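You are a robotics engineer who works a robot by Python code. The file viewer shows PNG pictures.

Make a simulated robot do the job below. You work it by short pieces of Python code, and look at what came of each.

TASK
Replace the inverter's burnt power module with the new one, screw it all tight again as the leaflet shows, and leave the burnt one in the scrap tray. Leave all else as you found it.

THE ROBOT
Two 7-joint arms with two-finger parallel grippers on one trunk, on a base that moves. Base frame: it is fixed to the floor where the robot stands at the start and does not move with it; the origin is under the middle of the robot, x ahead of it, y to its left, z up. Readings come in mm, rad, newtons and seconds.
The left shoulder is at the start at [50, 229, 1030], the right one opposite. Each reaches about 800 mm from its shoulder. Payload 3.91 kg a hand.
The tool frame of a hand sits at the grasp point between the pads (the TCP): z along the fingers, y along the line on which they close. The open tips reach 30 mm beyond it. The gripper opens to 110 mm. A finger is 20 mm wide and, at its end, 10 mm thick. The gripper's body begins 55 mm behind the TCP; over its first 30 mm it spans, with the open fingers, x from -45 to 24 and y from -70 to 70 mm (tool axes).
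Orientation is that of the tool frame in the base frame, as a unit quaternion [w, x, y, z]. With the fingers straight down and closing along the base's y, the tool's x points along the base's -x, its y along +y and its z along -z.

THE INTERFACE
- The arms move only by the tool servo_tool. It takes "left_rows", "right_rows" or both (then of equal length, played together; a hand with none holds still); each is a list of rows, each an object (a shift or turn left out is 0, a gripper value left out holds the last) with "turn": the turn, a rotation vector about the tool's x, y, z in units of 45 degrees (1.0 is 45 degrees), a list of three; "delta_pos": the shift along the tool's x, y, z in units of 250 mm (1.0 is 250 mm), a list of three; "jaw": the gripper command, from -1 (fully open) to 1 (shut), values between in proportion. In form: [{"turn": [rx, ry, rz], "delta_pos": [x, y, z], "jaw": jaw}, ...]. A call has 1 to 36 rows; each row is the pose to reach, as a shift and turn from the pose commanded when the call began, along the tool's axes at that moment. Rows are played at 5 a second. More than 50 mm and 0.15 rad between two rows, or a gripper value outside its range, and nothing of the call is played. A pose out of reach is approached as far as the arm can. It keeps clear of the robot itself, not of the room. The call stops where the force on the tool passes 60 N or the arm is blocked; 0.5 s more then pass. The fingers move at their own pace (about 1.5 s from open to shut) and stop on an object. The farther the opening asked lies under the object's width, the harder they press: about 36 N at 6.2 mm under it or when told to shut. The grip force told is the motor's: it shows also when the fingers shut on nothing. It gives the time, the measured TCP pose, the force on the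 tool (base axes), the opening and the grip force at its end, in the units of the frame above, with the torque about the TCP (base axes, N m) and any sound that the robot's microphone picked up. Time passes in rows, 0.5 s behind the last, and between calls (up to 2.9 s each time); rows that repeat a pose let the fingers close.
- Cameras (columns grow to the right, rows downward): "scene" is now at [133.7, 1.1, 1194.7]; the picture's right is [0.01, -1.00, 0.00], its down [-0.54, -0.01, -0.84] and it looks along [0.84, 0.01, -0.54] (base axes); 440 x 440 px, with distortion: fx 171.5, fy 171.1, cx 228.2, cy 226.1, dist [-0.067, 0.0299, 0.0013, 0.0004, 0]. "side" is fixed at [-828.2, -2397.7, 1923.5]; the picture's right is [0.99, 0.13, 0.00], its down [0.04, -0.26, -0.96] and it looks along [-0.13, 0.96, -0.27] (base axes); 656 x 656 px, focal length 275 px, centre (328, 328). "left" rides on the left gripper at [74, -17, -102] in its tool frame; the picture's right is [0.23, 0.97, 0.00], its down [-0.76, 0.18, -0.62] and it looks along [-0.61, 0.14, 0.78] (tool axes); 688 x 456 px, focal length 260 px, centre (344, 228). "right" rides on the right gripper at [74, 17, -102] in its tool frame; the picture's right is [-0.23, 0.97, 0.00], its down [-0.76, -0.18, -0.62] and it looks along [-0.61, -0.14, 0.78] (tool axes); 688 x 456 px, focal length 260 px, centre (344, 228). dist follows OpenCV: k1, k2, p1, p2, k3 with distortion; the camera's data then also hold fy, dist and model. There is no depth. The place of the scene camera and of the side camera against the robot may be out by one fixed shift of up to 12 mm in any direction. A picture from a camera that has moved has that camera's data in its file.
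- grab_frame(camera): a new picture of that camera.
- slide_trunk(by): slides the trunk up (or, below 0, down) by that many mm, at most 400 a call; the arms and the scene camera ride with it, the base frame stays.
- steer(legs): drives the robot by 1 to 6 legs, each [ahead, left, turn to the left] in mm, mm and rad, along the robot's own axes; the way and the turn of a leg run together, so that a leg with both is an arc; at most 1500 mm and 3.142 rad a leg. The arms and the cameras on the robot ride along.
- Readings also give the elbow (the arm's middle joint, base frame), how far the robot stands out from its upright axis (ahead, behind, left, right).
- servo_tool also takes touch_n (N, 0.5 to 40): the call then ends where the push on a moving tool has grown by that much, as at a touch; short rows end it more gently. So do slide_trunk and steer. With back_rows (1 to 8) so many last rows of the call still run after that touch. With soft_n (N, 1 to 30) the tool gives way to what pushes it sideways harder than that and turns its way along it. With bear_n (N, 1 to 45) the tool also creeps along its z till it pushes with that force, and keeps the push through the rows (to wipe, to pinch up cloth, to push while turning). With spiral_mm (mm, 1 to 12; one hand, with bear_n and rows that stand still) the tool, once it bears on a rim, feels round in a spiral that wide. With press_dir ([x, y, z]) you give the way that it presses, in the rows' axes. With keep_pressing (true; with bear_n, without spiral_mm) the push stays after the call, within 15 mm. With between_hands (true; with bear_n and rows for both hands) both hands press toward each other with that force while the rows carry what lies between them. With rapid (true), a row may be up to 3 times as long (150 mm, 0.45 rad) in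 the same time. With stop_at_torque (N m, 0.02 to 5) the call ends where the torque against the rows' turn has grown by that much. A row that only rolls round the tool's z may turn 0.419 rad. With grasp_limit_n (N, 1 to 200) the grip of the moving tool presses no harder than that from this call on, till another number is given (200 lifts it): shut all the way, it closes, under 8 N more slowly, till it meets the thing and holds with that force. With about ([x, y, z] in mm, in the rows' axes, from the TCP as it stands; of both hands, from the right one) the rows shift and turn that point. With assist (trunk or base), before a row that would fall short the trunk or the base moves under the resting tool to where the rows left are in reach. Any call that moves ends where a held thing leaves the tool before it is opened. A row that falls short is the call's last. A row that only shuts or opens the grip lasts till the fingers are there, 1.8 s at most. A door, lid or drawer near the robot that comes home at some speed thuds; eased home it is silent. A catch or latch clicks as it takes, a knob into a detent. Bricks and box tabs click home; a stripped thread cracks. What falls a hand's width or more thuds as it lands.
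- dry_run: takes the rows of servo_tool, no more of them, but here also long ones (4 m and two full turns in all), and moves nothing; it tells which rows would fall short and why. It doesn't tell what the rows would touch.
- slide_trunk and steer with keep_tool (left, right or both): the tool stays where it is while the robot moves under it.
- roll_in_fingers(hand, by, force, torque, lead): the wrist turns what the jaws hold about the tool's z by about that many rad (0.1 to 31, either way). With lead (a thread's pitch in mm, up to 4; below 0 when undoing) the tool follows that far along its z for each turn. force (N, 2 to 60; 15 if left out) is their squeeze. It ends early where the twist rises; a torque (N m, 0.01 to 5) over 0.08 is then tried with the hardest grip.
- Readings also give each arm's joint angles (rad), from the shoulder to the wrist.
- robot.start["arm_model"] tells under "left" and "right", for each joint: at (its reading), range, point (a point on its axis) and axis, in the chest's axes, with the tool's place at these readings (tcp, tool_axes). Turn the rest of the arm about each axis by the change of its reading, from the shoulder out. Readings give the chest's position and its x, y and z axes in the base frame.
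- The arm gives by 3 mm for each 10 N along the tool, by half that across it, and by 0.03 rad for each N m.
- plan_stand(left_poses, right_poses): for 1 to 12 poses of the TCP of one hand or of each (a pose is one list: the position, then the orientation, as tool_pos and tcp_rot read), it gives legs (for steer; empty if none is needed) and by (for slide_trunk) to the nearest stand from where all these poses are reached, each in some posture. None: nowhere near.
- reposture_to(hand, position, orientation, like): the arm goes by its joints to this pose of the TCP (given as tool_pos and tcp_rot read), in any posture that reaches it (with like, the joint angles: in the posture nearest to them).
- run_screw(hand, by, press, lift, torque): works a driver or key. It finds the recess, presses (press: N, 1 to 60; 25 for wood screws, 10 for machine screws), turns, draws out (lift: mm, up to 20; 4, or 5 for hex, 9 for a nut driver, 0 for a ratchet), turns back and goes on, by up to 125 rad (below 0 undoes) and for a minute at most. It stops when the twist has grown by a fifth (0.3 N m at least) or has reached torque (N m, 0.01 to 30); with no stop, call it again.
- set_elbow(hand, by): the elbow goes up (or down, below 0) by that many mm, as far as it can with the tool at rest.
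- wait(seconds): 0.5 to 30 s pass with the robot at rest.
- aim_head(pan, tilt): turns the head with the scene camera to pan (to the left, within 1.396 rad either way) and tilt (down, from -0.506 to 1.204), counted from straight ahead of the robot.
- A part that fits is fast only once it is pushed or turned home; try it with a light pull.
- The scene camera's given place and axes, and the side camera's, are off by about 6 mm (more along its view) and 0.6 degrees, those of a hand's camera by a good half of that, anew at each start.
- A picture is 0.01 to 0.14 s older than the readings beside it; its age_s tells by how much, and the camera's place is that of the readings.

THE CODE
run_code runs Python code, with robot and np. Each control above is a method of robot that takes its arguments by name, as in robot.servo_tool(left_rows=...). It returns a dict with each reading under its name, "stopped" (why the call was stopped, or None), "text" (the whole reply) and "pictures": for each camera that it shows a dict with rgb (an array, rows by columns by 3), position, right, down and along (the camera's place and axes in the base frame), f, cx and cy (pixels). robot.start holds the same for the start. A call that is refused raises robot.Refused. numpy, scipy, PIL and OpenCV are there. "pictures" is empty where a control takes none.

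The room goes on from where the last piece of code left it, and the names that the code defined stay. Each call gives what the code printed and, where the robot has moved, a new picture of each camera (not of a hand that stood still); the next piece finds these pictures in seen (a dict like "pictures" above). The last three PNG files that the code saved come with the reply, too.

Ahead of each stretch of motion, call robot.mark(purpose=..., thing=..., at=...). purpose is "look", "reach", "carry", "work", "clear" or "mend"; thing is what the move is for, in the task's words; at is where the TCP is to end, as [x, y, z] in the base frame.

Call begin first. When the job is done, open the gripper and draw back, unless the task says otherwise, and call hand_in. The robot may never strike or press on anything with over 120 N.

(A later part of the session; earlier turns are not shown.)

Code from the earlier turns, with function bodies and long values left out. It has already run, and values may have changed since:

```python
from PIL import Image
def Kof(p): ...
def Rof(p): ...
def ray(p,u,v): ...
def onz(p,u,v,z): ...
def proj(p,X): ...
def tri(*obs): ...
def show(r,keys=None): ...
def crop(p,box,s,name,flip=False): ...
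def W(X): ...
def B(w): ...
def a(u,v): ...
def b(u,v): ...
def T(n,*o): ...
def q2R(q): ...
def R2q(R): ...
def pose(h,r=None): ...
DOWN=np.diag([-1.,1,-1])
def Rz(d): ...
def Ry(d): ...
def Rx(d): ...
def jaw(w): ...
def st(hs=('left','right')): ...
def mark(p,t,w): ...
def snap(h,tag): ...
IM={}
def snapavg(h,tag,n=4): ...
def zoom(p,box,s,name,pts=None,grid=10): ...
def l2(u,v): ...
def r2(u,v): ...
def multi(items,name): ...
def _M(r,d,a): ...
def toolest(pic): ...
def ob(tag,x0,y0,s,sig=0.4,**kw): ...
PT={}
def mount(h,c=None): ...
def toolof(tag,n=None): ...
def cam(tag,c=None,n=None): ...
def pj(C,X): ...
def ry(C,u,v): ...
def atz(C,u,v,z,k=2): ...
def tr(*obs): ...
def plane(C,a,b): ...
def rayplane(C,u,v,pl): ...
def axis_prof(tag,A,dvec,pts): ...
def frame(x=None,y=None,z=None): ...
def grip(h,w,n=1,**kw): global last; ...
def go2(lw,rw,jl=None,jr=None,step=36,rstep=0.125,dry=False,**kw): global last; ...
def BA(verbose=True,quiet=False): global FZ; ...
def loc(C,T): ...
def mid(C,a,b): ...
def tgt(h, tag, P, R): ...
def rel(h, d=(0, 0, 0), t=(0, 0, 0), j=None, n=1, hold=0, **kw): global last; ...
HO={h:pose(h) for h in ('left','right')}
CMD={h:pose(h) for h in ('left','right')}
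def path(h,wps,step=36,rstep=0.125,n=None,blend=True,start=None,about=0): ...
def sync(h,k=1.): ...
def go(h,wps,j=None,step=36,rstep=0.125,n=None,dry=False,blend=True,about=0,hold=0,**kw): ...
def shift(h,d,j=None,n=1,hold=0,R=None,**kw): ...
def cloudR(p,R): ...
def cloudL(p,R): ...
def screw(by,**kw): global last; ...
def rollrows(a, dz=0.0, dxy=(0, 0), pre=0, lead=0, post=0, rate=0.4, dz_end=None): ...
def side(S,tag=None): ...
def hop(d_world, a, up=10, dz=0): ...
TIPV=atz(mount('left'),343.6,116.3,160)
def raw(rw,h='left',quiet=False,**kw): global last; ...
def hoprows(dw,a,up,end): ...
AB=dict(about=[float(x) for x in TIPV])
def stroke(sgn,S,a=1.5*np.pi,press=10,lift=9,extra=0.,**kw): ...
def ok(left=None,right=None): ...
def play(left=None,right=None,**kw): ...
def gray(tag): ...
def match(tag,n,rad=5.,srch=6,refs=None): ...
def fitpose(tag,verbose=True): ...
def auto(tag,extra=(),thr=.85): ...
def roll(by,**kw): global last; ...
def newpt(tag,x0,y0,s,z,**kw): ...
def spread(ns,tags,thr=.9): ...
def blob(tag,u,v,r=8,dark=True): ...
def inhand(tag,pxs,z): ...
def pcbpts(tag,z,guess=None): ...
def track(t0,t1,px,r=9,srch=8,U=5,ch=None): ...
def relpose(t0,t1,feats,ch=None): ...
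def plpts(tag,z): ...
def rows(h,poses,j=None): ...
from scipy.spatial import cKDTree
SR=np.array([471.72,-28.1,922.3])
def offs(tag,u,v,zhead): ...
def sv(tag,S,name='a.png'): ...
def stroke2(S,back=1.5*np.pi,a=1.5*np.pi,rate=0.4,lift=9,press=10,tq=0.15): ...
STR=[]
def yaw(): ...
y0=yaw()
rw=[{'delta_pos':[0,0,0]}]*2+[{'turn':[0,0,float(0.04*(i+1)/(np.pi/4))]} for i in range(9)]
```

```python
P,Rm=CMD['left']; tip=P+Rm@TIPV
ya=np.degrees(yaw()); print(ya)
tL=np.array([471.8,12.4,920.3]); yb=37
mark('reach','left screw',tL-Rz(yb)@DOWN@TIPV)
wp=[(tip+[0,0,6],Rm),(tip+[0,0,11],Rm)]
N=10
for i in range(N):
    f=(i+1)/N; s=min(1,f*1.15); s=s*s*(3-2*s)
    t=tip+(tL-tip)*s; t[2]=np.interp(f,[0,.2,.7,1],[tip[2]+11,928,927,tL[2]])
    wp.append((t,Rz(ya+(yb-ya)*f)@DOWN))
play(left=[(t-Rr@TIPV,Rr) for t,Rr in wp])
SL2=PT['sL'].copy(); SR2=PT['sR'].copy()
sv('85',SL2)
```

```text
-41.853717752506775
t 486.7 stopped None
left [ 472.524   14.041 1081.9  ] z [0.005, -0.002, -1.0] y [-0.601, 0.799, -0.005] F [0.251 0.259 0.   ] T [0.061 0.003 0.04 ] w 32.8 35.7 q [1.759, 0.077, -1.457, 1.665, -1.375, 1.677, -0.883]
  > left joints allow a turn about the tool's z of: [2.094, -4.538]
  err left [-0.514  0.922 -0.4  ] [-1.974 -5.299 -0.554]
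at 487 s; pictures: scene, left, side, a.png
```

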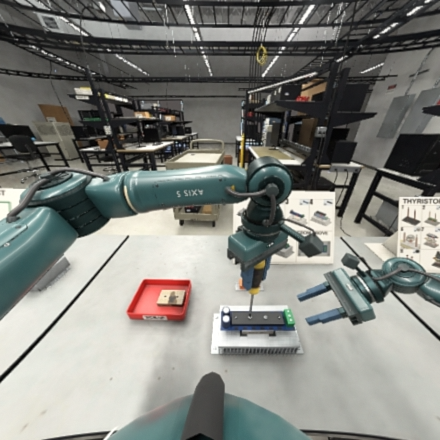

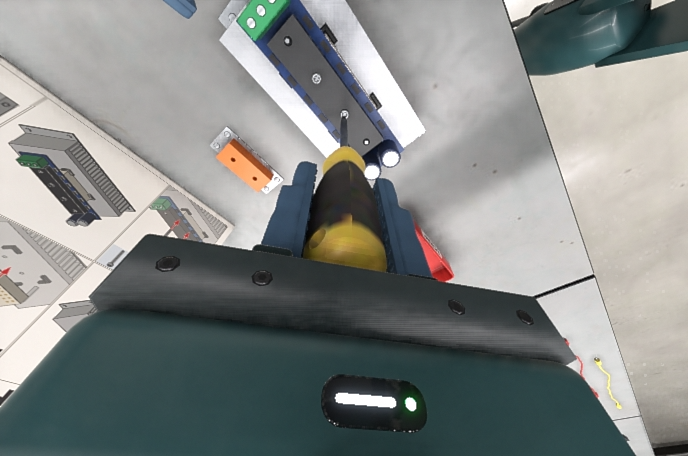

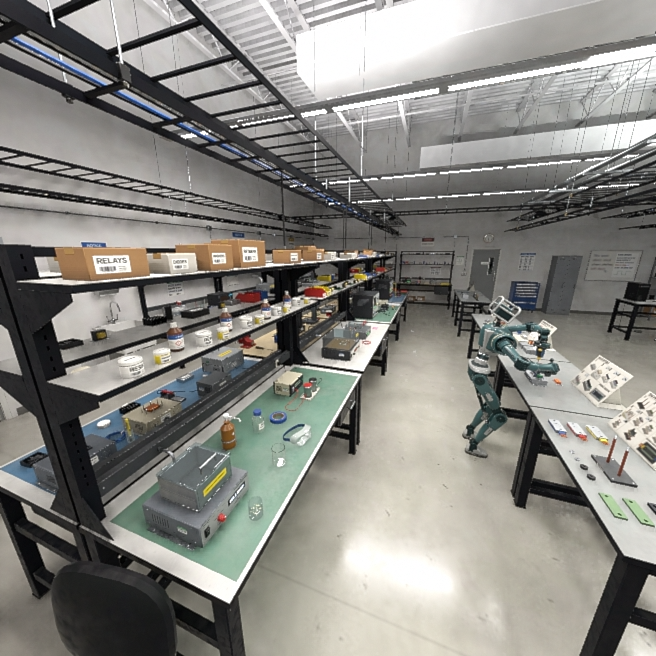

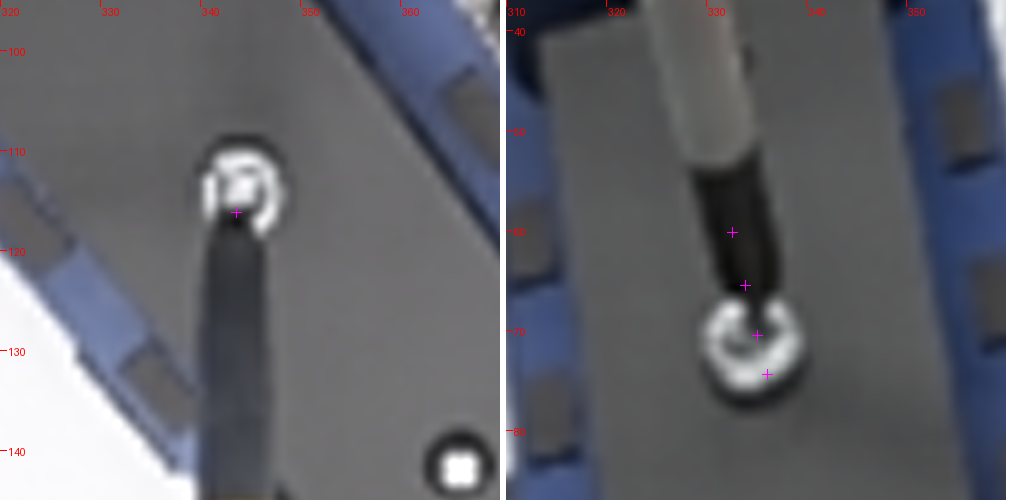

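```python
d=offs('l85',344.3,113.3,918.3)[0];print(d)
mark('work','left screw',tL-Rz(yb)@DOWN@TIPV-[0,0,5])
y0=yaw()
dt=CMD['left'][1].T@np.array([d[0],d[1],0])
f=lambda z,a:{'delta_pos':[float(dt[0]/250),float(dt[1]/250),z/250],'turn':[0,0,float(a/(np.pi/4))]}
rw=[f(1,0),f(3,0.03),f(4,0.07),f(4,0.11)]+[f(4,0.11+0.05*(i+1)) for i in range(26)]
raw(rw,quiet=True,bear_n=16,stop_at_torque=0.55,**AB); side(SL2)
print('turned',y0-yaw(),np.degrees(yaw())); st('left')
sv('86',SL2)
```

```text
[-1.682 -0.95  -0.007]
t 495.1 stopped in row 26 (left hand): the torque grew by the amount asked; the commanded pose is now the measured one tip [470.99   12.161 915.495] F [ 0.196  0.042 -1.   ] Tz 0.0 w 32.8 q7 -1.953 ['stopped in row 26 (left hand): the torque grew by the amount asked; the commanded pose is now the measured one']
turned 1.088715634607802 -25.410971968879124
t 495.1 stopped stopped in row 26 (left hand): the torque grew by the amount asked; the commanded pose is now the measured one
left [ 470.913   11.546 1077.5  ] z [0.008, -0.001, -1.0] y [0.429, 0.903, 0.003] F [ 0.196  0.042 -1.   ] T [0.013 0.034 0.   ] w 32.8 36.5 q [1.705, 0.061, -1.415, 1.669, -1.429, 1.721, -1.953]
  > left joints allow a turn about the tool's z of: [1.047, -5.585]
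  > stopped in row 26 (left hand): the torque grew by the amount asked; the commanded pose is now the measured one
at 495 s; pictures: scene, left, side, a.png
```

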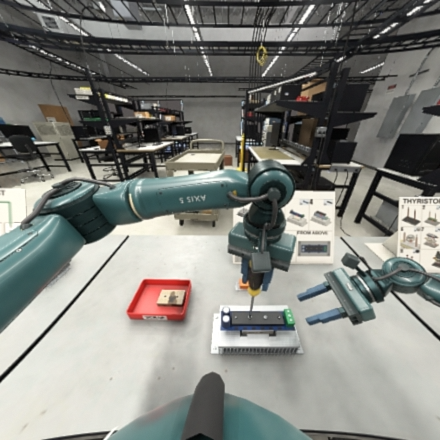

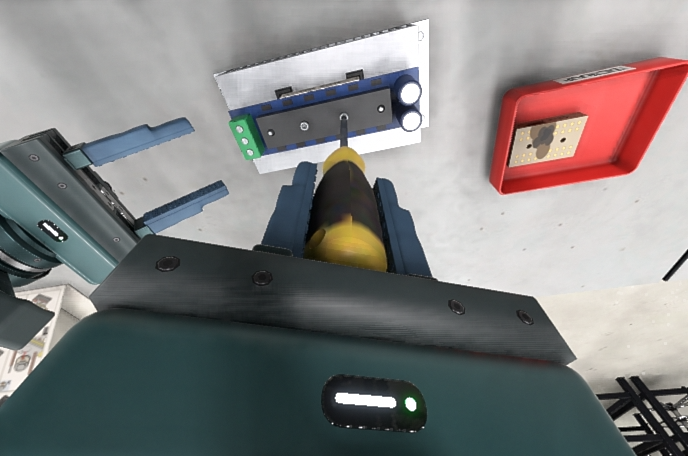

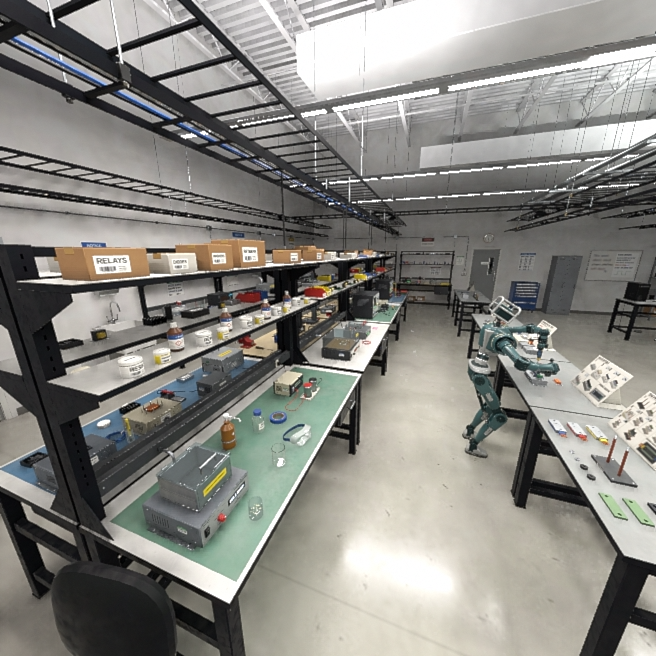

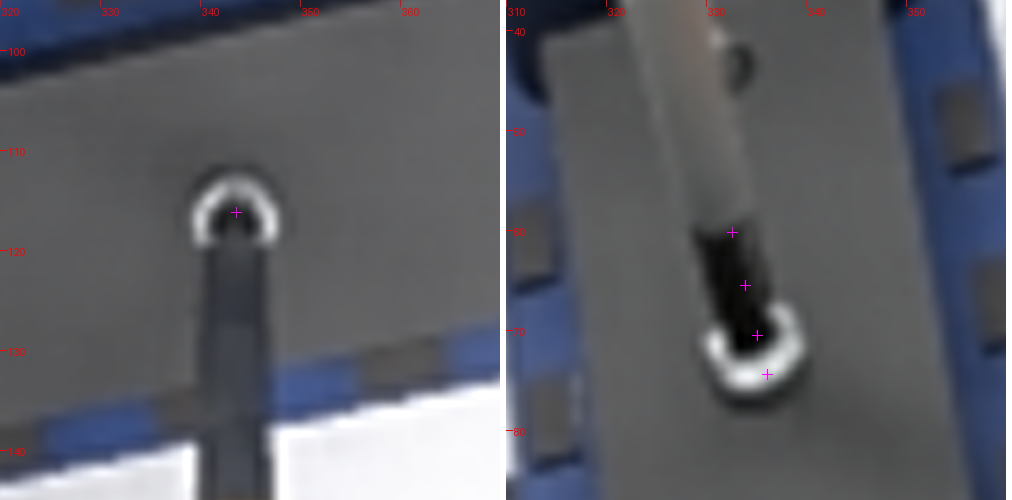

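```python
for t in ('l12','l13','l14','l15','l16','l17','l18','l19','l20'):
    rd=IM[t]['rd']; print(t,rd['time'],rd['left_torque'],rd['left_wrist_force'],rd['left_grip_width'],rd['stopped'])
print(HO); print(toolof('r6'),IM['r6']['tool'],IM['r6']['rd']['right_joint angles'],IM['r6']['rd']['right_grip_width'])
print([ (t,IM[t]['rd']['time'],IM[t]['tool'][0].round(1).tolist()) for t in IM if t.startswith('r') and 'rd' in IM[t] and IM[t]['rd']['time']<31])
multi([(IM[t],(290,100,400,280),4,None) for t in ('l10','l14','l86')],'a.png')
Image.fromarray(np.vstack([np.hstack([IM['r5']['rgb'],IM['r6']['rgb']]),np.hstack([IM['r9']['rgb'] if 'r9' in IM else IM['r8']['rgb'],IM['l9']['rgb']])])).save('b.png')
```

```text
l12 87.4 [0.0, 0.02, 0.01] [0.9, -0.5, -0.6] 29.0 None
l13 136.6 [0.0, 0.0, 0.0] [0.9, -0.1, -0.5] 29.0 None
l14 139.7 [0.0, -0.01, 0.02] [-0.5, 0.3, 0.4] 29.0 None
l15 143.6 [0.17, 0.0, -0.01] [0.2, 1.4, 9.0] 29.0 None
l16 164.7 [0.05, -0.06, -1.7] [0.5, -0.3, 7.4] 33.3 None
l17 165.6 [-0.02, 0.07, 0.0] [-0.2, 0.4, 8.6] 32.9 None
l18 169.7 [0.02, 0.01, -0.02] [-0.1, -0.9, -1.6] 32.9 None
l19 170.3 [-0.02, 0.03, 0.03] [-0.3, -0.4, -0.8] 32.9 None
l20 173.9 [0.36, 0.12, 0.0] [-0.5, 2.2, 14.7] 32.9 None
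{'left': (array([ 492.506,  -93.052, 1066.4  ]), array([[-0.999,  0.003, -0.033],
       [ 0.025,  0.734, -0.679],
       [ 0.022, -0.679, -0.734]])), 'right': (array([ 491.44 , -111.387, 1068.6  ]), array([[ 0.005,  1.   ,  0.001],
       [ 0.704, -0.005,  0.71 ],
       [ 0.71 , -0.003, -0.704]]))}
(array([ 491.524, -242.541,  869.64 ]), array([[ 0.031,  1.   ,  0.001],
       [ 0.999, -0.031,  0.025],
       [ 0.025,  0.001, -1.   ]])) (array([ 491.859, -242.126,  870.1  ]), array([[ 0.032,  0.999,  0.002],
       [ 0.999, -0.032,  0.024],
       [ 0.024,  0.001, -1.   ]])) [1.37, 1.239, -1.735, 1.986, -1.763, 1.258, -0.763] 32.8
[('r4', 14.7, [484.6, -267.6, 964.8]), ('r5', 16.4, [492.2, -242.3, 870.2]), ('r6', 17.2, [491.9, -242.1, 870.1]), ('r7', 19.9, [491.1, -111.3, 1068.9]), ('r8', 24.2, [490.6, -112.1, 1070.6]), ('r10', 29.5, [472.7, -140.8, 969.7]), ('r11', 30.3, [472.7, -140.6, 969.6])]
at 495 s; pictures: a.png, b.png
```

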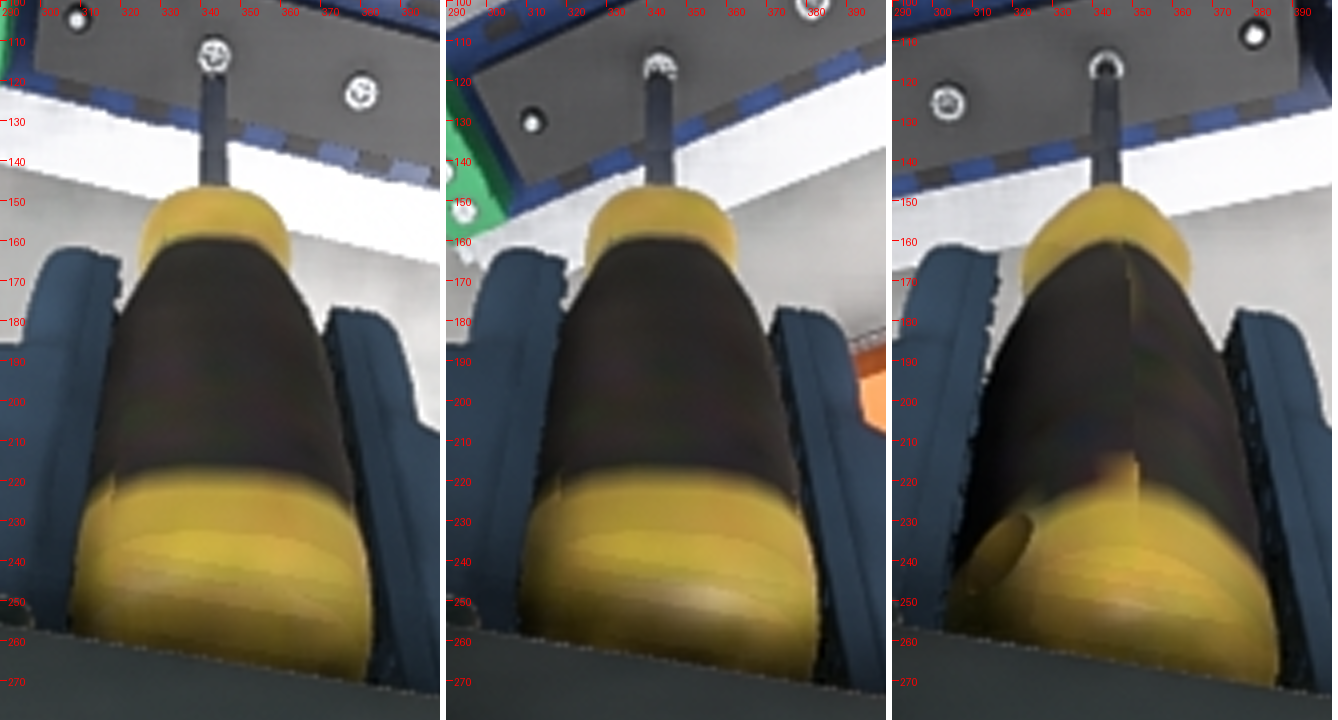

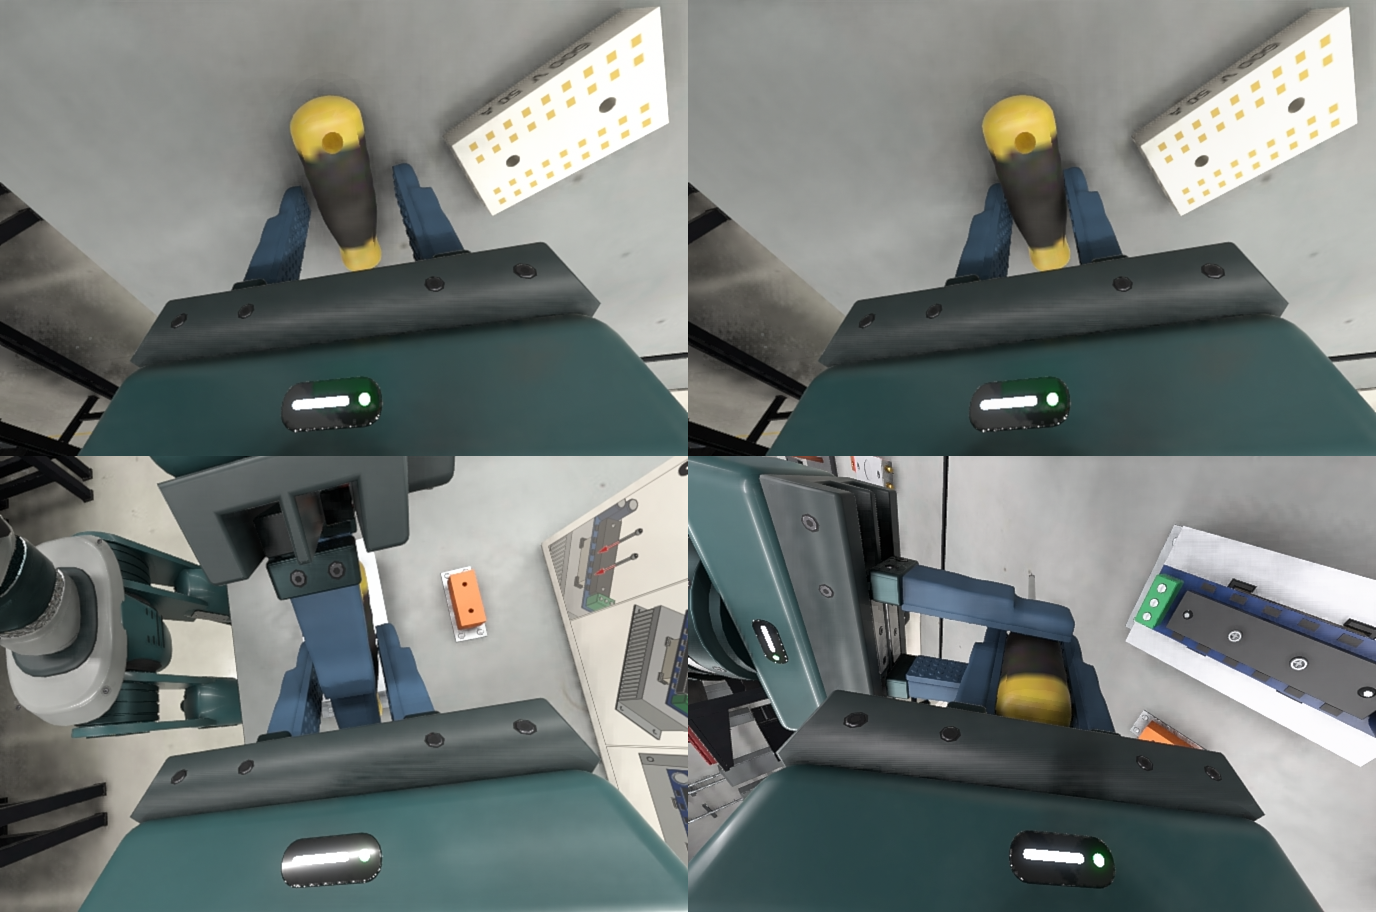

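```python
t,Rc=mount('left'); Ct=(t,Rc)
def oncyl(u,v,r,c=(1.0,0.0)):
    o,d=ry(Ct,u,v); o2=o[:2]-np.array(c); a=d[:2]@d[:2]; b=2*o2@d[:2]; cc=o2@o2-r*r; D=b*b-4*a*cc
    if D<0: s=-b/2/a
    else: s=(-b-np.sqrt(D))/2/a
    X=o+s*d; return X.round(1),round(np.degrees(np.arctan2(X[1]-c[1],X[0]-c[0])),1)
for r in (15,16,17):
    print(r,'seam0',oncyl(318,224,r),oncyl(317.8,230,r),'seam1',oncyl(351.2,220,r),oncyl(351.5,228,r),'hole',oncyl(316.5,238.5,r-1.5))
multi([(IM['l10'],(295,200,400,275),7,None),(IM['l86'],(295,200,400,275),7,None)],'a.png')
multi([(IM['r5'],(280,85,400,280),4,None),(IM['r4'],(270,20,430,240),3.5,None)],'b.png')
```

```text
15 seam0 (array([  9.4, -12.4, -23.9]), np.float64(-55.9)) (array([  9.7, -12.2, -27.9]), np.float64(-54.7)) seam1 (array([ 16. ,  -0.8, -26.2]), np.float64(-3.0)) (array([ 16. ,  -0.8, -31. ]), np.float64(-3.0)) hole (array([  6.9, -12.1, -29.7]), np.float64(-63.9))
16 seam0 (array([ 10.9, -12.5, -25.8]), np.float64(-51.6)) (array([ 11.1, -12.4, -29.7]), np.float64(-50.6)) seam1 (array([ 17. ,  -1.1, -27.6]), np.float64(-3.8)) (array([ 17. ,  -1.1, -32.3]), np.float64(-3.9)) hole (array([  8.7, -12.3, -31.7]), np.float64(-57.8))
17 seam0 (array([ 12.3, -12.7, -27.6]), np.float64(-48.1)) (array([ 12.5, -12.5, -31.4]), np.float64(-47.3)) seam1 (array([ 17.9,  -1.4, -28.9]), np.float64(-4.6)) (array([ 17.9,  -1.4, -33.6]), np.float64(-4.6)) hole (array([ 10.3, -12.4, -33.5]), np.float64(-53.1))
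at 495 s; pictures: a.png, b.png
```

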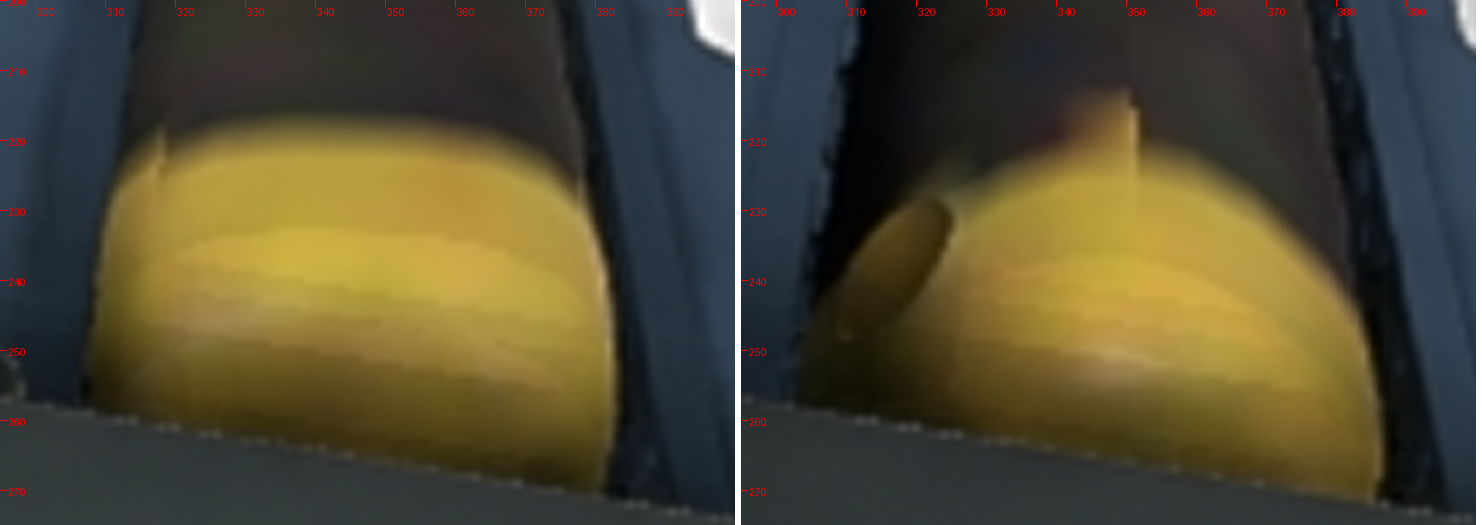

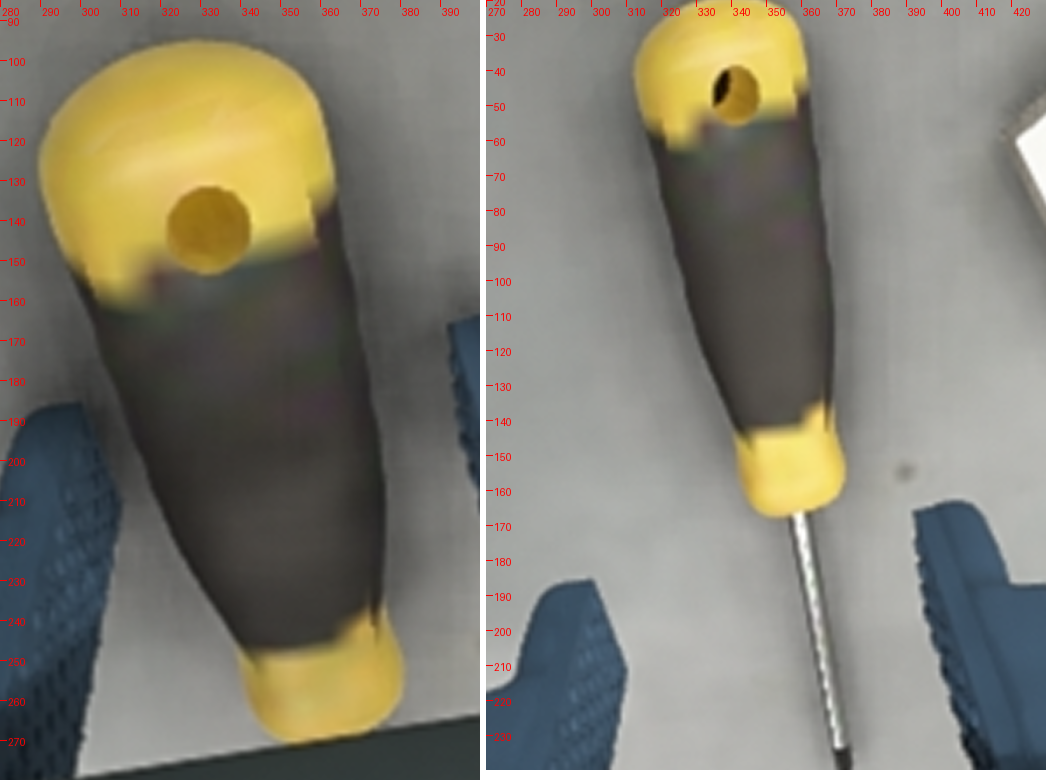

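```python
PL,RL=HO['left']; PR0,RR0=HO['right']
print('axis in right frame at first handover',RR0.T@(PL+RL@np.array([0.5,0,14])-PR0), RR0.T@RL[:,2])
zr=RL[:,1]; xr=-RL[:,2]; yr=np.cross(zr,xr); RR=np.c_[xr,yr,zr]
PRg=PL+RL@np.array([0.5,0,14])-22.5*zr
print(PRg,RR)
Pre=PRg-55*zr
P,Rm=CMD['left']
ppl=path('left',[(P+[0,0,28],Rm),(np.array([480,-30,1105.]),Rx(-18)@Rz(-10)@DOWN),(PL,RL)],step=30,rstep=0.11)
ppr=path('right',[(np.array([478,-172,1030.]),Rx(52)@Rz(-90)@DOWN),(Pre+[0,-10,0],RR),(Pre,RR)],step=34,rstep=0.11)
print(len(ppl),len(ppr))
L=[CMD['left']]*0+ppl; n=max(len(L),len(ppr))
def cR(p,R): return np.array([p+R@np.array(x) for x in [(0,y,z) for y in (-36,36) for z in (30,10,-10,-30)]+[(x,y,z) for x in (24,-45) for y in (-70,0,70) for z in (-55,-85)]+[(74,17,-102),(90,17,-110),(0,0,-130)]])
for i in range(n):
    a=L[min(i,len(L)-1)]; b=ppr[min(i,len(ppr)-1)]
    print(i,(a[0]+a[1]@TIPV).round(0),b[0].round(0),cKDTree(cloudL(*a)).query(cR(*b))[0].min().round(0))
play(left=L,right=ppr,jr=52,dry=True)
```

```text
axis in right frame at first handover [-2.618  0.104 15.056] [-0.999 -0.027  0.035]
[ 491.473 -119.057 1071.418] [[ 0.033  0.999  0.003]
 [ 0.679 -0.025  0.734]
 [ 0.734 -0.022 -0.679]]
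11 7
0 [471.  12. 928.] [ 473. -146.  980.] 138.0
1 [471.   4. 942.] [ 475. -158. 1002.] 142.0
2 [472. -18. 944.] [ 478. -169. 1029.] 136.0
3 [474. -42. 946.] [ 483. -171. 1057.] 124.0
4 [476. -65. 949.] [ 488. -170. 1087.] 113.0
5 [479. -90. 949.] [ 491. -167. 1106.] 100.0
6 [ 480. -118.  947.] [ 491. -159. 1109.] 82.0
7 [ 481. -146.  946.] [ 491. -159. 1109.] 72.0
8 [ 483. -174.  946.] [ 491. -159. 1109.] 65.0
9 [ 485. -194.  947.] [ 491. -159. 1109.] 61.0
10 [ 486. -203.  947.] [ 491. -159. 1109.] 59.0
11 every row is in reach
at 495 s; pictures: scene, side
```

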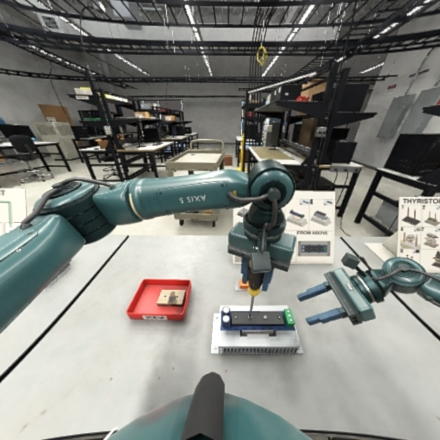

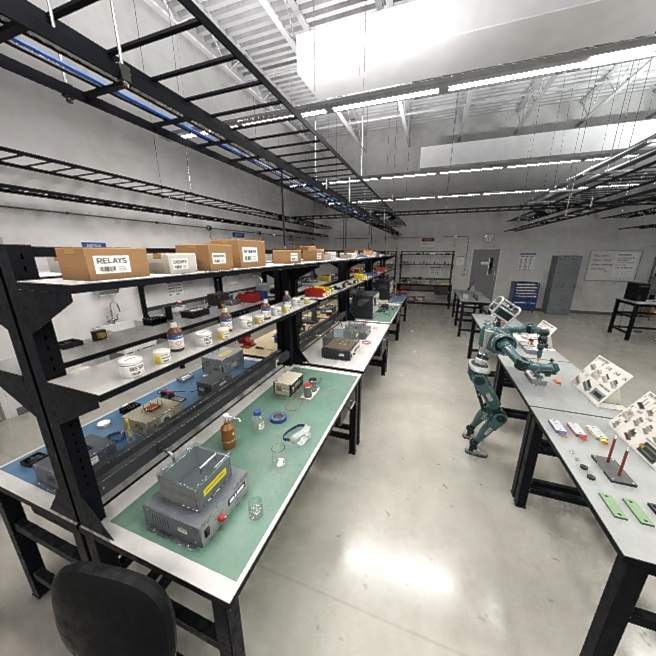

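```python
it=[]
for S0,tags in ((PT['sL'],(('r10','r10'),('r85','r75'),('r86','r75'))),(PT['sR'],(('r10','r10'),('r11','r10'),('r86','r75')))):
  for tag,ct in tags:
    C=cam(ct); c=pj(C,S0); x,y=int(round(c[0])),int(round(c[1]))
    ring=[S0+[4*np.cos(a),4*np.sin(a),z] for a in (-np.pi/2,) for z in (-4,0)]+[S0]
    it.append((IM[tag],(x-10,y-12,x+10,y+14),12,pj(C,ring)))
multi(it,'a.png')
# head heights from left/right camera pairs
print(auto('l86')[0])
multi([(IM['l86'],(200,10,440,190),5,None)],'b.png')
```

```text
l86 true [ 471.698   11.096 1076.805] corr [ 0.136  0.773 -0.202] [ 0.216 -0.417  0.102] {'tBR': [-0.2, 0.0], 'tBL': [0.1, -0.2], 'bFR': [0.1, 0.2], 'bFL': [-0.0, 0.2], 'bBL': [-0.1, 0.0], 'kf1': [0.4, -0.3]}
[ 471.698   11.096 1076.805]
at 495 s; pictures: a.png, b.png
```

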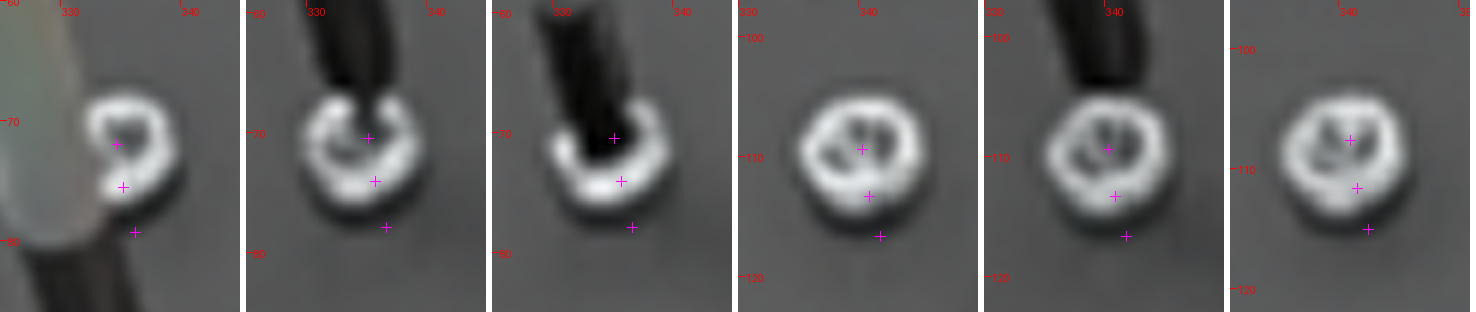

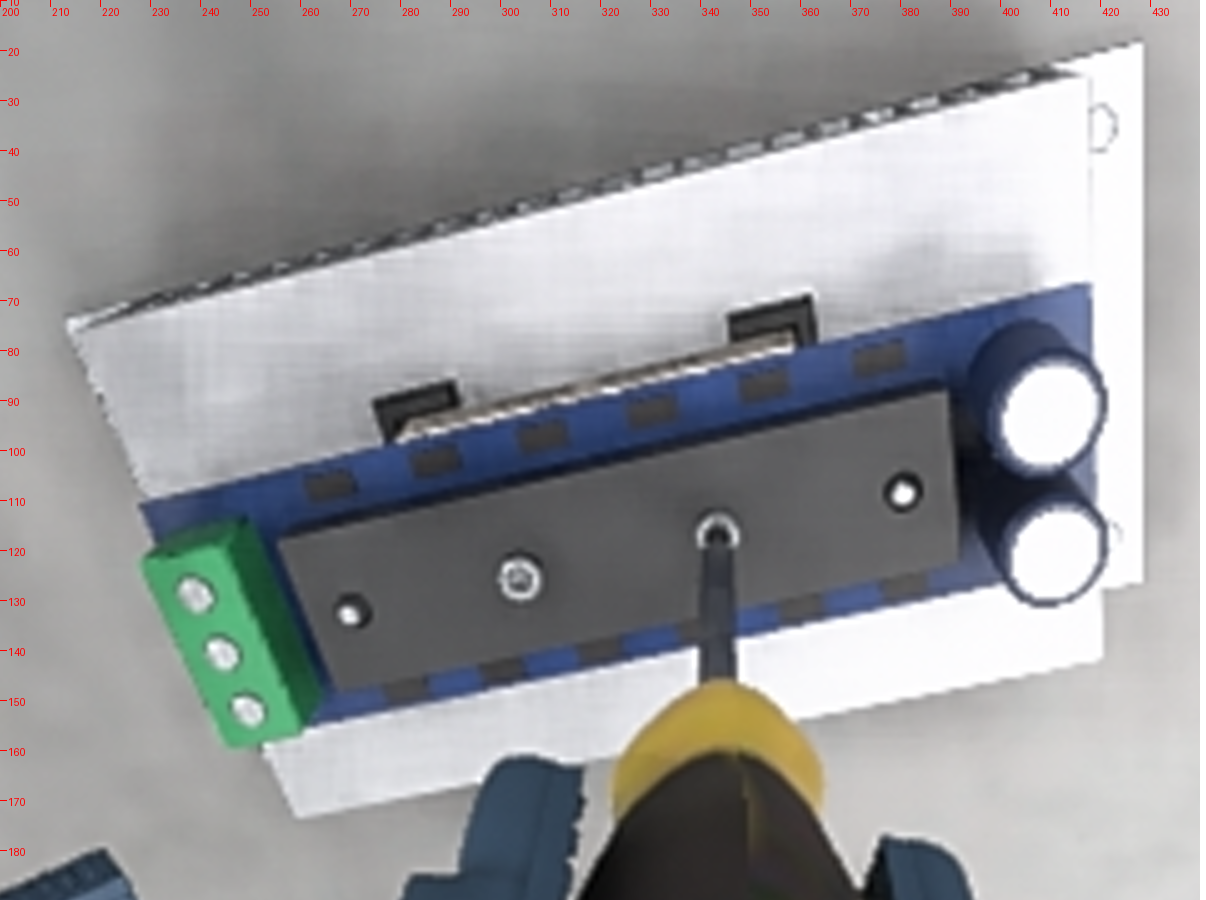

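```python
mark('carry','screwdriver',PL)
play(left=L,right=ppr,jr=52)
snapavg('left','l87');snapavg('right','r87')
Pl_,Rl_=pose('left');Pr_,Rr_=pose('right')
print('axis in right frame',Rr_.T@(Pl_+Rl_@np.array([0.5,0,14])-Pr_),Rr_.T@Rl_)
t,Rc=mount('right'); C=(Pr_+Rr_@t,Rr_@Rc)
pts=[Pl_+Rl_@np.array(x) for x in [(0,-26.4,30),(10,-26.4,30),(-10,-26.4,30),(0,0,162),(0,0,60)]]
zoom(IM['r87'],(220,0,480,290),3,'a.png',pts=pj(C,pts))
```

```text
t 497.8 stopped None
left [ 493.828  -94.916 1064.8  ] z [-0.026, -0.677, -0.736] y [0.004, 0.736, -0.677] F [ 0.587  0.126 -2.   ] T [ 0.031 -0.003  0.   ] w 32.8 36.2 q [1.403, 0.108, -1.299, 1.679, -1.653, 1.098, -1.63]
right [ 489.279 -162.179 1109.4  ] z [0.008, 0.741, -0.672] y [1.0, -0.023, -0.014] F [ 0.134 -1.096  0.9  ] T [0.029 0.006 0.01 ] w 51.8 0.0 q [1.07, 1.34, -0.798, 1.984, -0.892, 1.365, -0.904]
  > left joints allow a turn about the tool's z of: [1.222, -4.712]
  > right joints allow a turn about the tool's z of: [3.84, -2.269]
  err left [ 1.322 -1.864 -1.6  ] [ 3.078 -4.6    4.121]
  err right [-2.004 -2.749  0.632] [ 9.642 -7.314  1.038]
axis in right frame [-1.732  3.118 79.72 ] [[-0.    -0.007 -1.   ]
 [-1.    -0.004  0.   ]
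 [-0.004  1.    -0.007]]
at 498 s; pictures: scene, right, left, side, a.png
```

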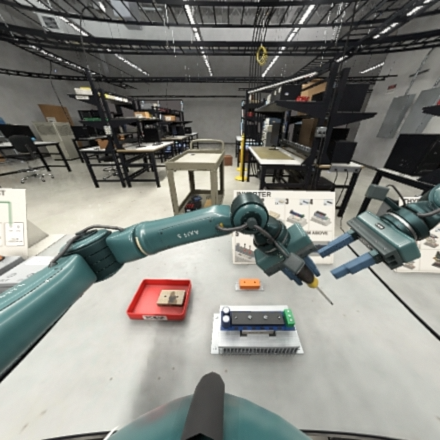

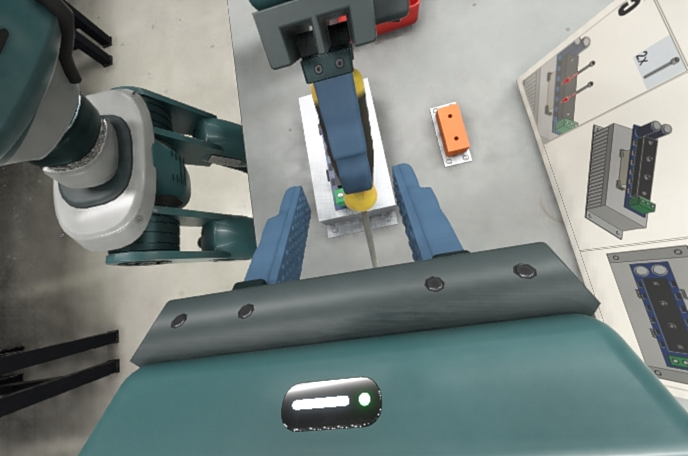

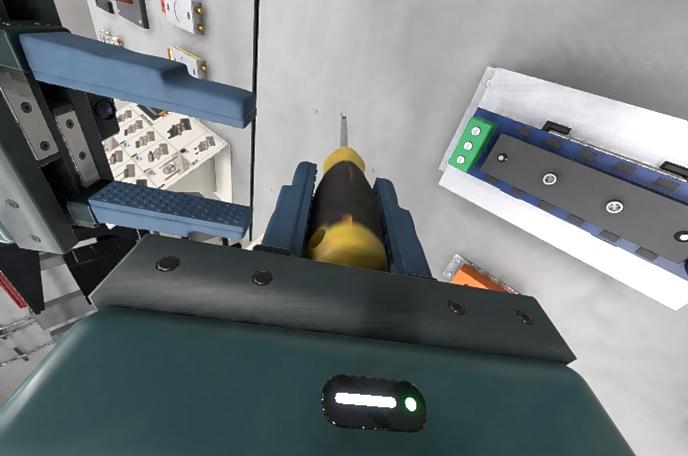

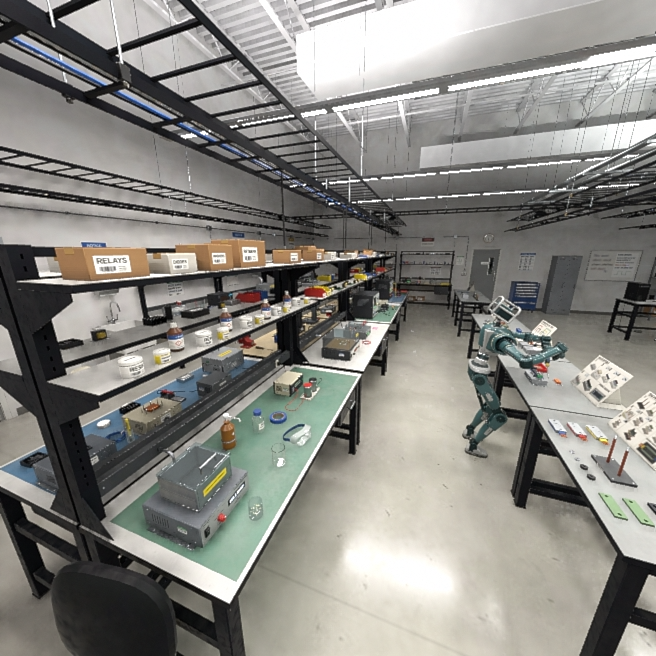

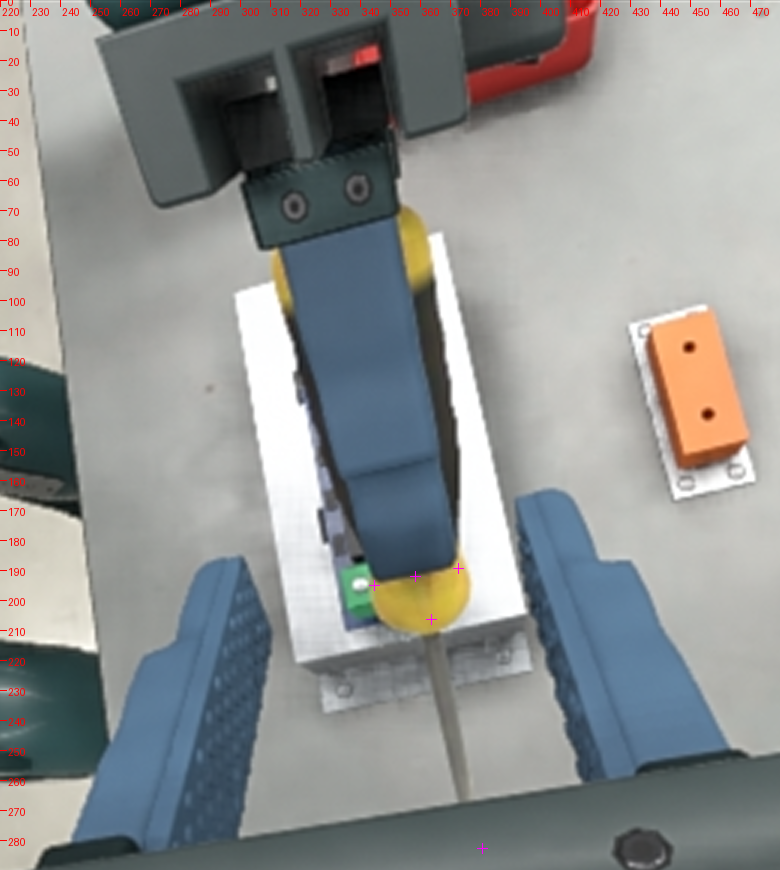

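```python
tg=Pr_+Rr_@np.array([-1.7,2.6,57.4]); tg=tg+0.5*(CMD['right'][0]-Pr_)*np.array([1,0.4,0.4])
mark('reach','screwdriver',tg)
go('right',[(tg,RR)],step=18,j=46)
snapavg('left','l88');snapavg('right','r88')
Pl_,Rl_=pose('left');Pr_,Rr_=pose('right')
print('axis in right frame',Rr_.T@(Pl_+Rl_@np.array([0.5,0,14])-Pr_),Rr_.T@Rl_)
```

```text
t 499.4 stopped None
right [ 492.084 -120.557 1070.   ] z [0.008, 0.741, -0.672] y [1.0, -0.023, -0.014] F [ 0.559 -0.698  0.3  ] T [0.02  0.004 0.02 ] w 45.9 0.1 q [1.014, 1.265, -0.852, 2.053, -1.009, 1.241, -0.852]
  > right joints allow a turn about the tool's z of: [3.84, -2.269]
  err right [-1.189 -0.234  0.592] [ 9.642 -7.314  1.038]
axis in right frame [ 0.424  0.246 22.203] [[ 0.002 -0.005 -1.   ]
 [-1.    -0.005 -0.002]
 [-0.005  1.    -0.005]]
at 499 s; pictures: scene, right, side
```

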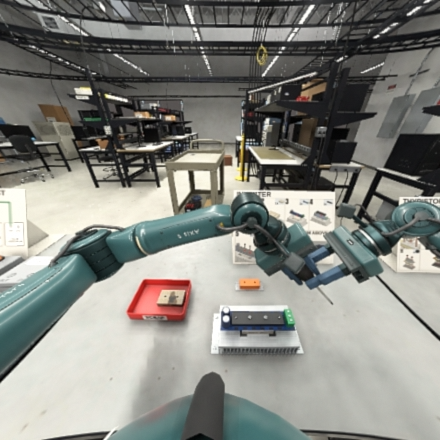

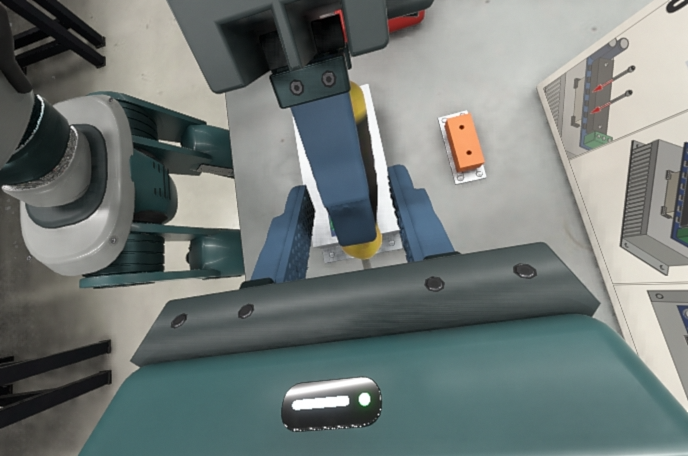

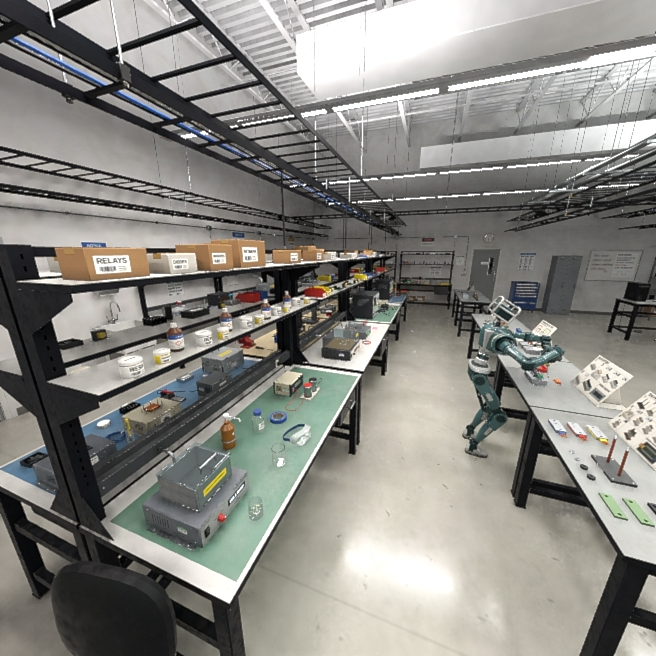

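```python
grip('right',0,n=2,grasp_limit_n=200); st('left')
snapavg('left','l89');snapavg('right','r89')
multi([(IM['l89'],(180,90,430,290),3,None),(IM['r89'],(250,90,450,290),3,None)],'a.png')
```

```text
t 500.6 stopped None
right [ 492.161 -120.438 1070.5  ] z [0.014, 0.739, -0.674] y [1.0, -0.028, -0.01] F [1.375 1.217 0.4  ] T [-0.023 -0.036 -0.07 ] w 31.6 36.3 q [1.016, 1.265, -0.852, 2.054, -1.011, 1.239, -0.85]
  > right joints allow a turn about the tool's z of: [3.84, -2.269]
t 500.6 stopped None
left [ 492.975  -94.281 1066.2  ] z [-0.03, -0.677, -0.736] y [0.002, 0.736, -0.677] F [-1.752 -0.889  1.2  ] T [ 0.065 -0.017 -0.05 ] w 32.8 35.9 q [1.405, 0.106, -1.297, 1.679, -1.651, 1.1, -1.63]
  > right joints allow a turn about the tool's z of: [3.84, -2.269]
at 501 s; pictures: scene, right, side, a.png
```

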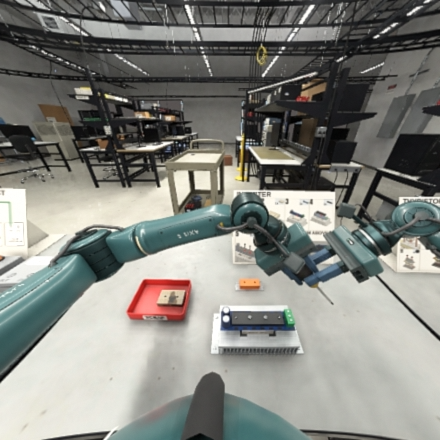

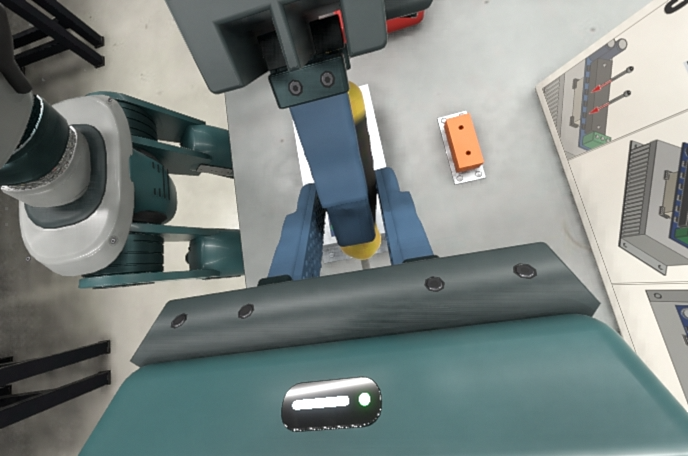

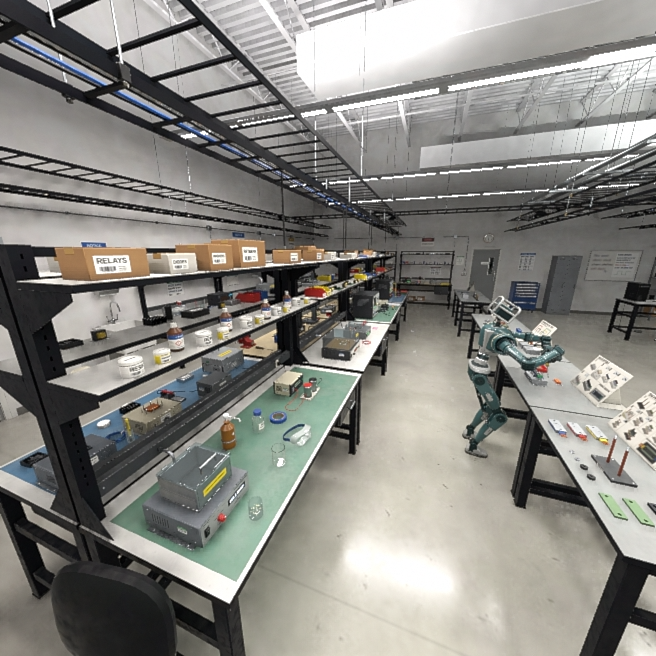

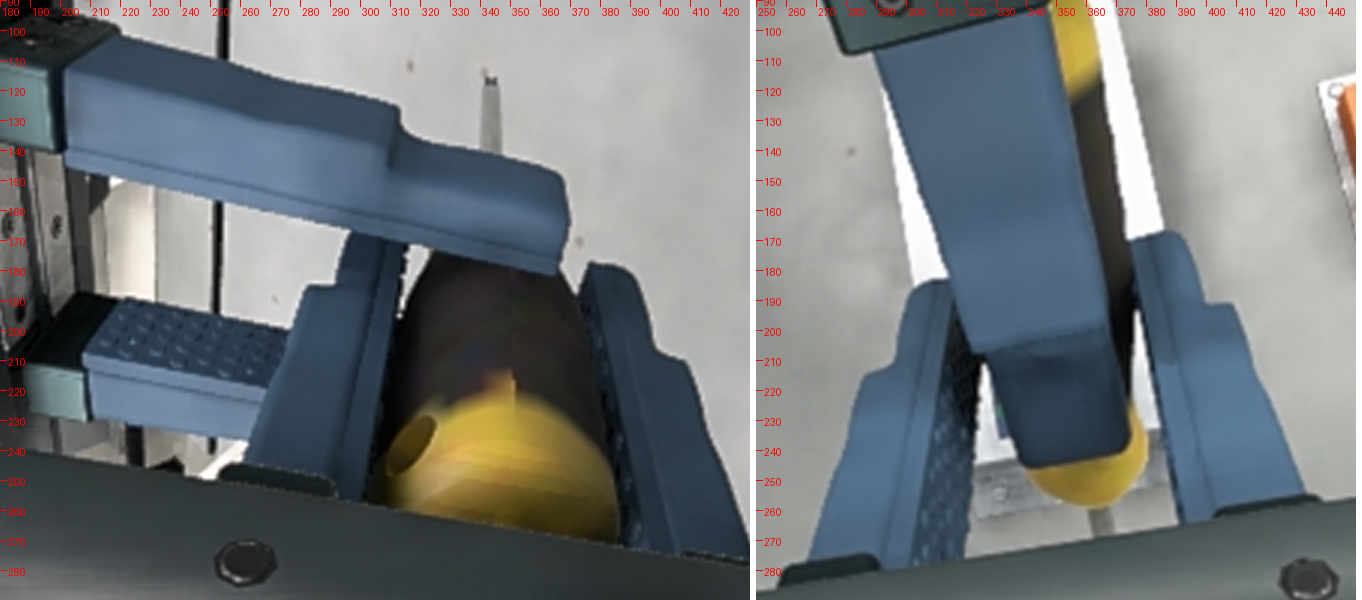

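```python
HO2={'left':pose('left'),'right':pose('right')}
P,Rm=CMD['left']
mark('clear','screwdriver',P-Rm[:,2]*90)
grip('left',50); st('right')
snapavg('left','l90');snapavg('right','r90')
multi([(IM['l90'],(180,90,430,290),3,None),(IM['r90'],(250,90,450,290),3,None)],'a.png')
```

```text
t 501.2 stopped None
left [ 494.422  -95.3   1065.7  ] z [-0.03, -0.677, -0.736] y [0.002, 0.736, -0.677] F [ 0.153  0.238 -0.1  ] T [ 0.008  0.012 -0.01 ] w 49.8 0.1 q [1.403, 0.108, -1.297, 1.676, -1.651, 1.1, -1.635]
  > left joints allow a turn about the tool's z of: [1.222, -4.712]
t 501.2 stopped None
right [ 491.017 -122.73  1071.2  ] z [0.008, 0.739, -0.674] y [1.0, -0.024, -0.014] F [-0.405 -0.496  0.6  ] T [ 0.014 -0.017 -0.03 ] w 31.6 36.1 q [1.014, 1.267, -0.852, 2.056, -1.009, 1.241, -0.852]
  > left joints allow a turn about the tool's z of: [1.222, -4.712]
at 501 s; pictures: scene, left, side, a.png
```

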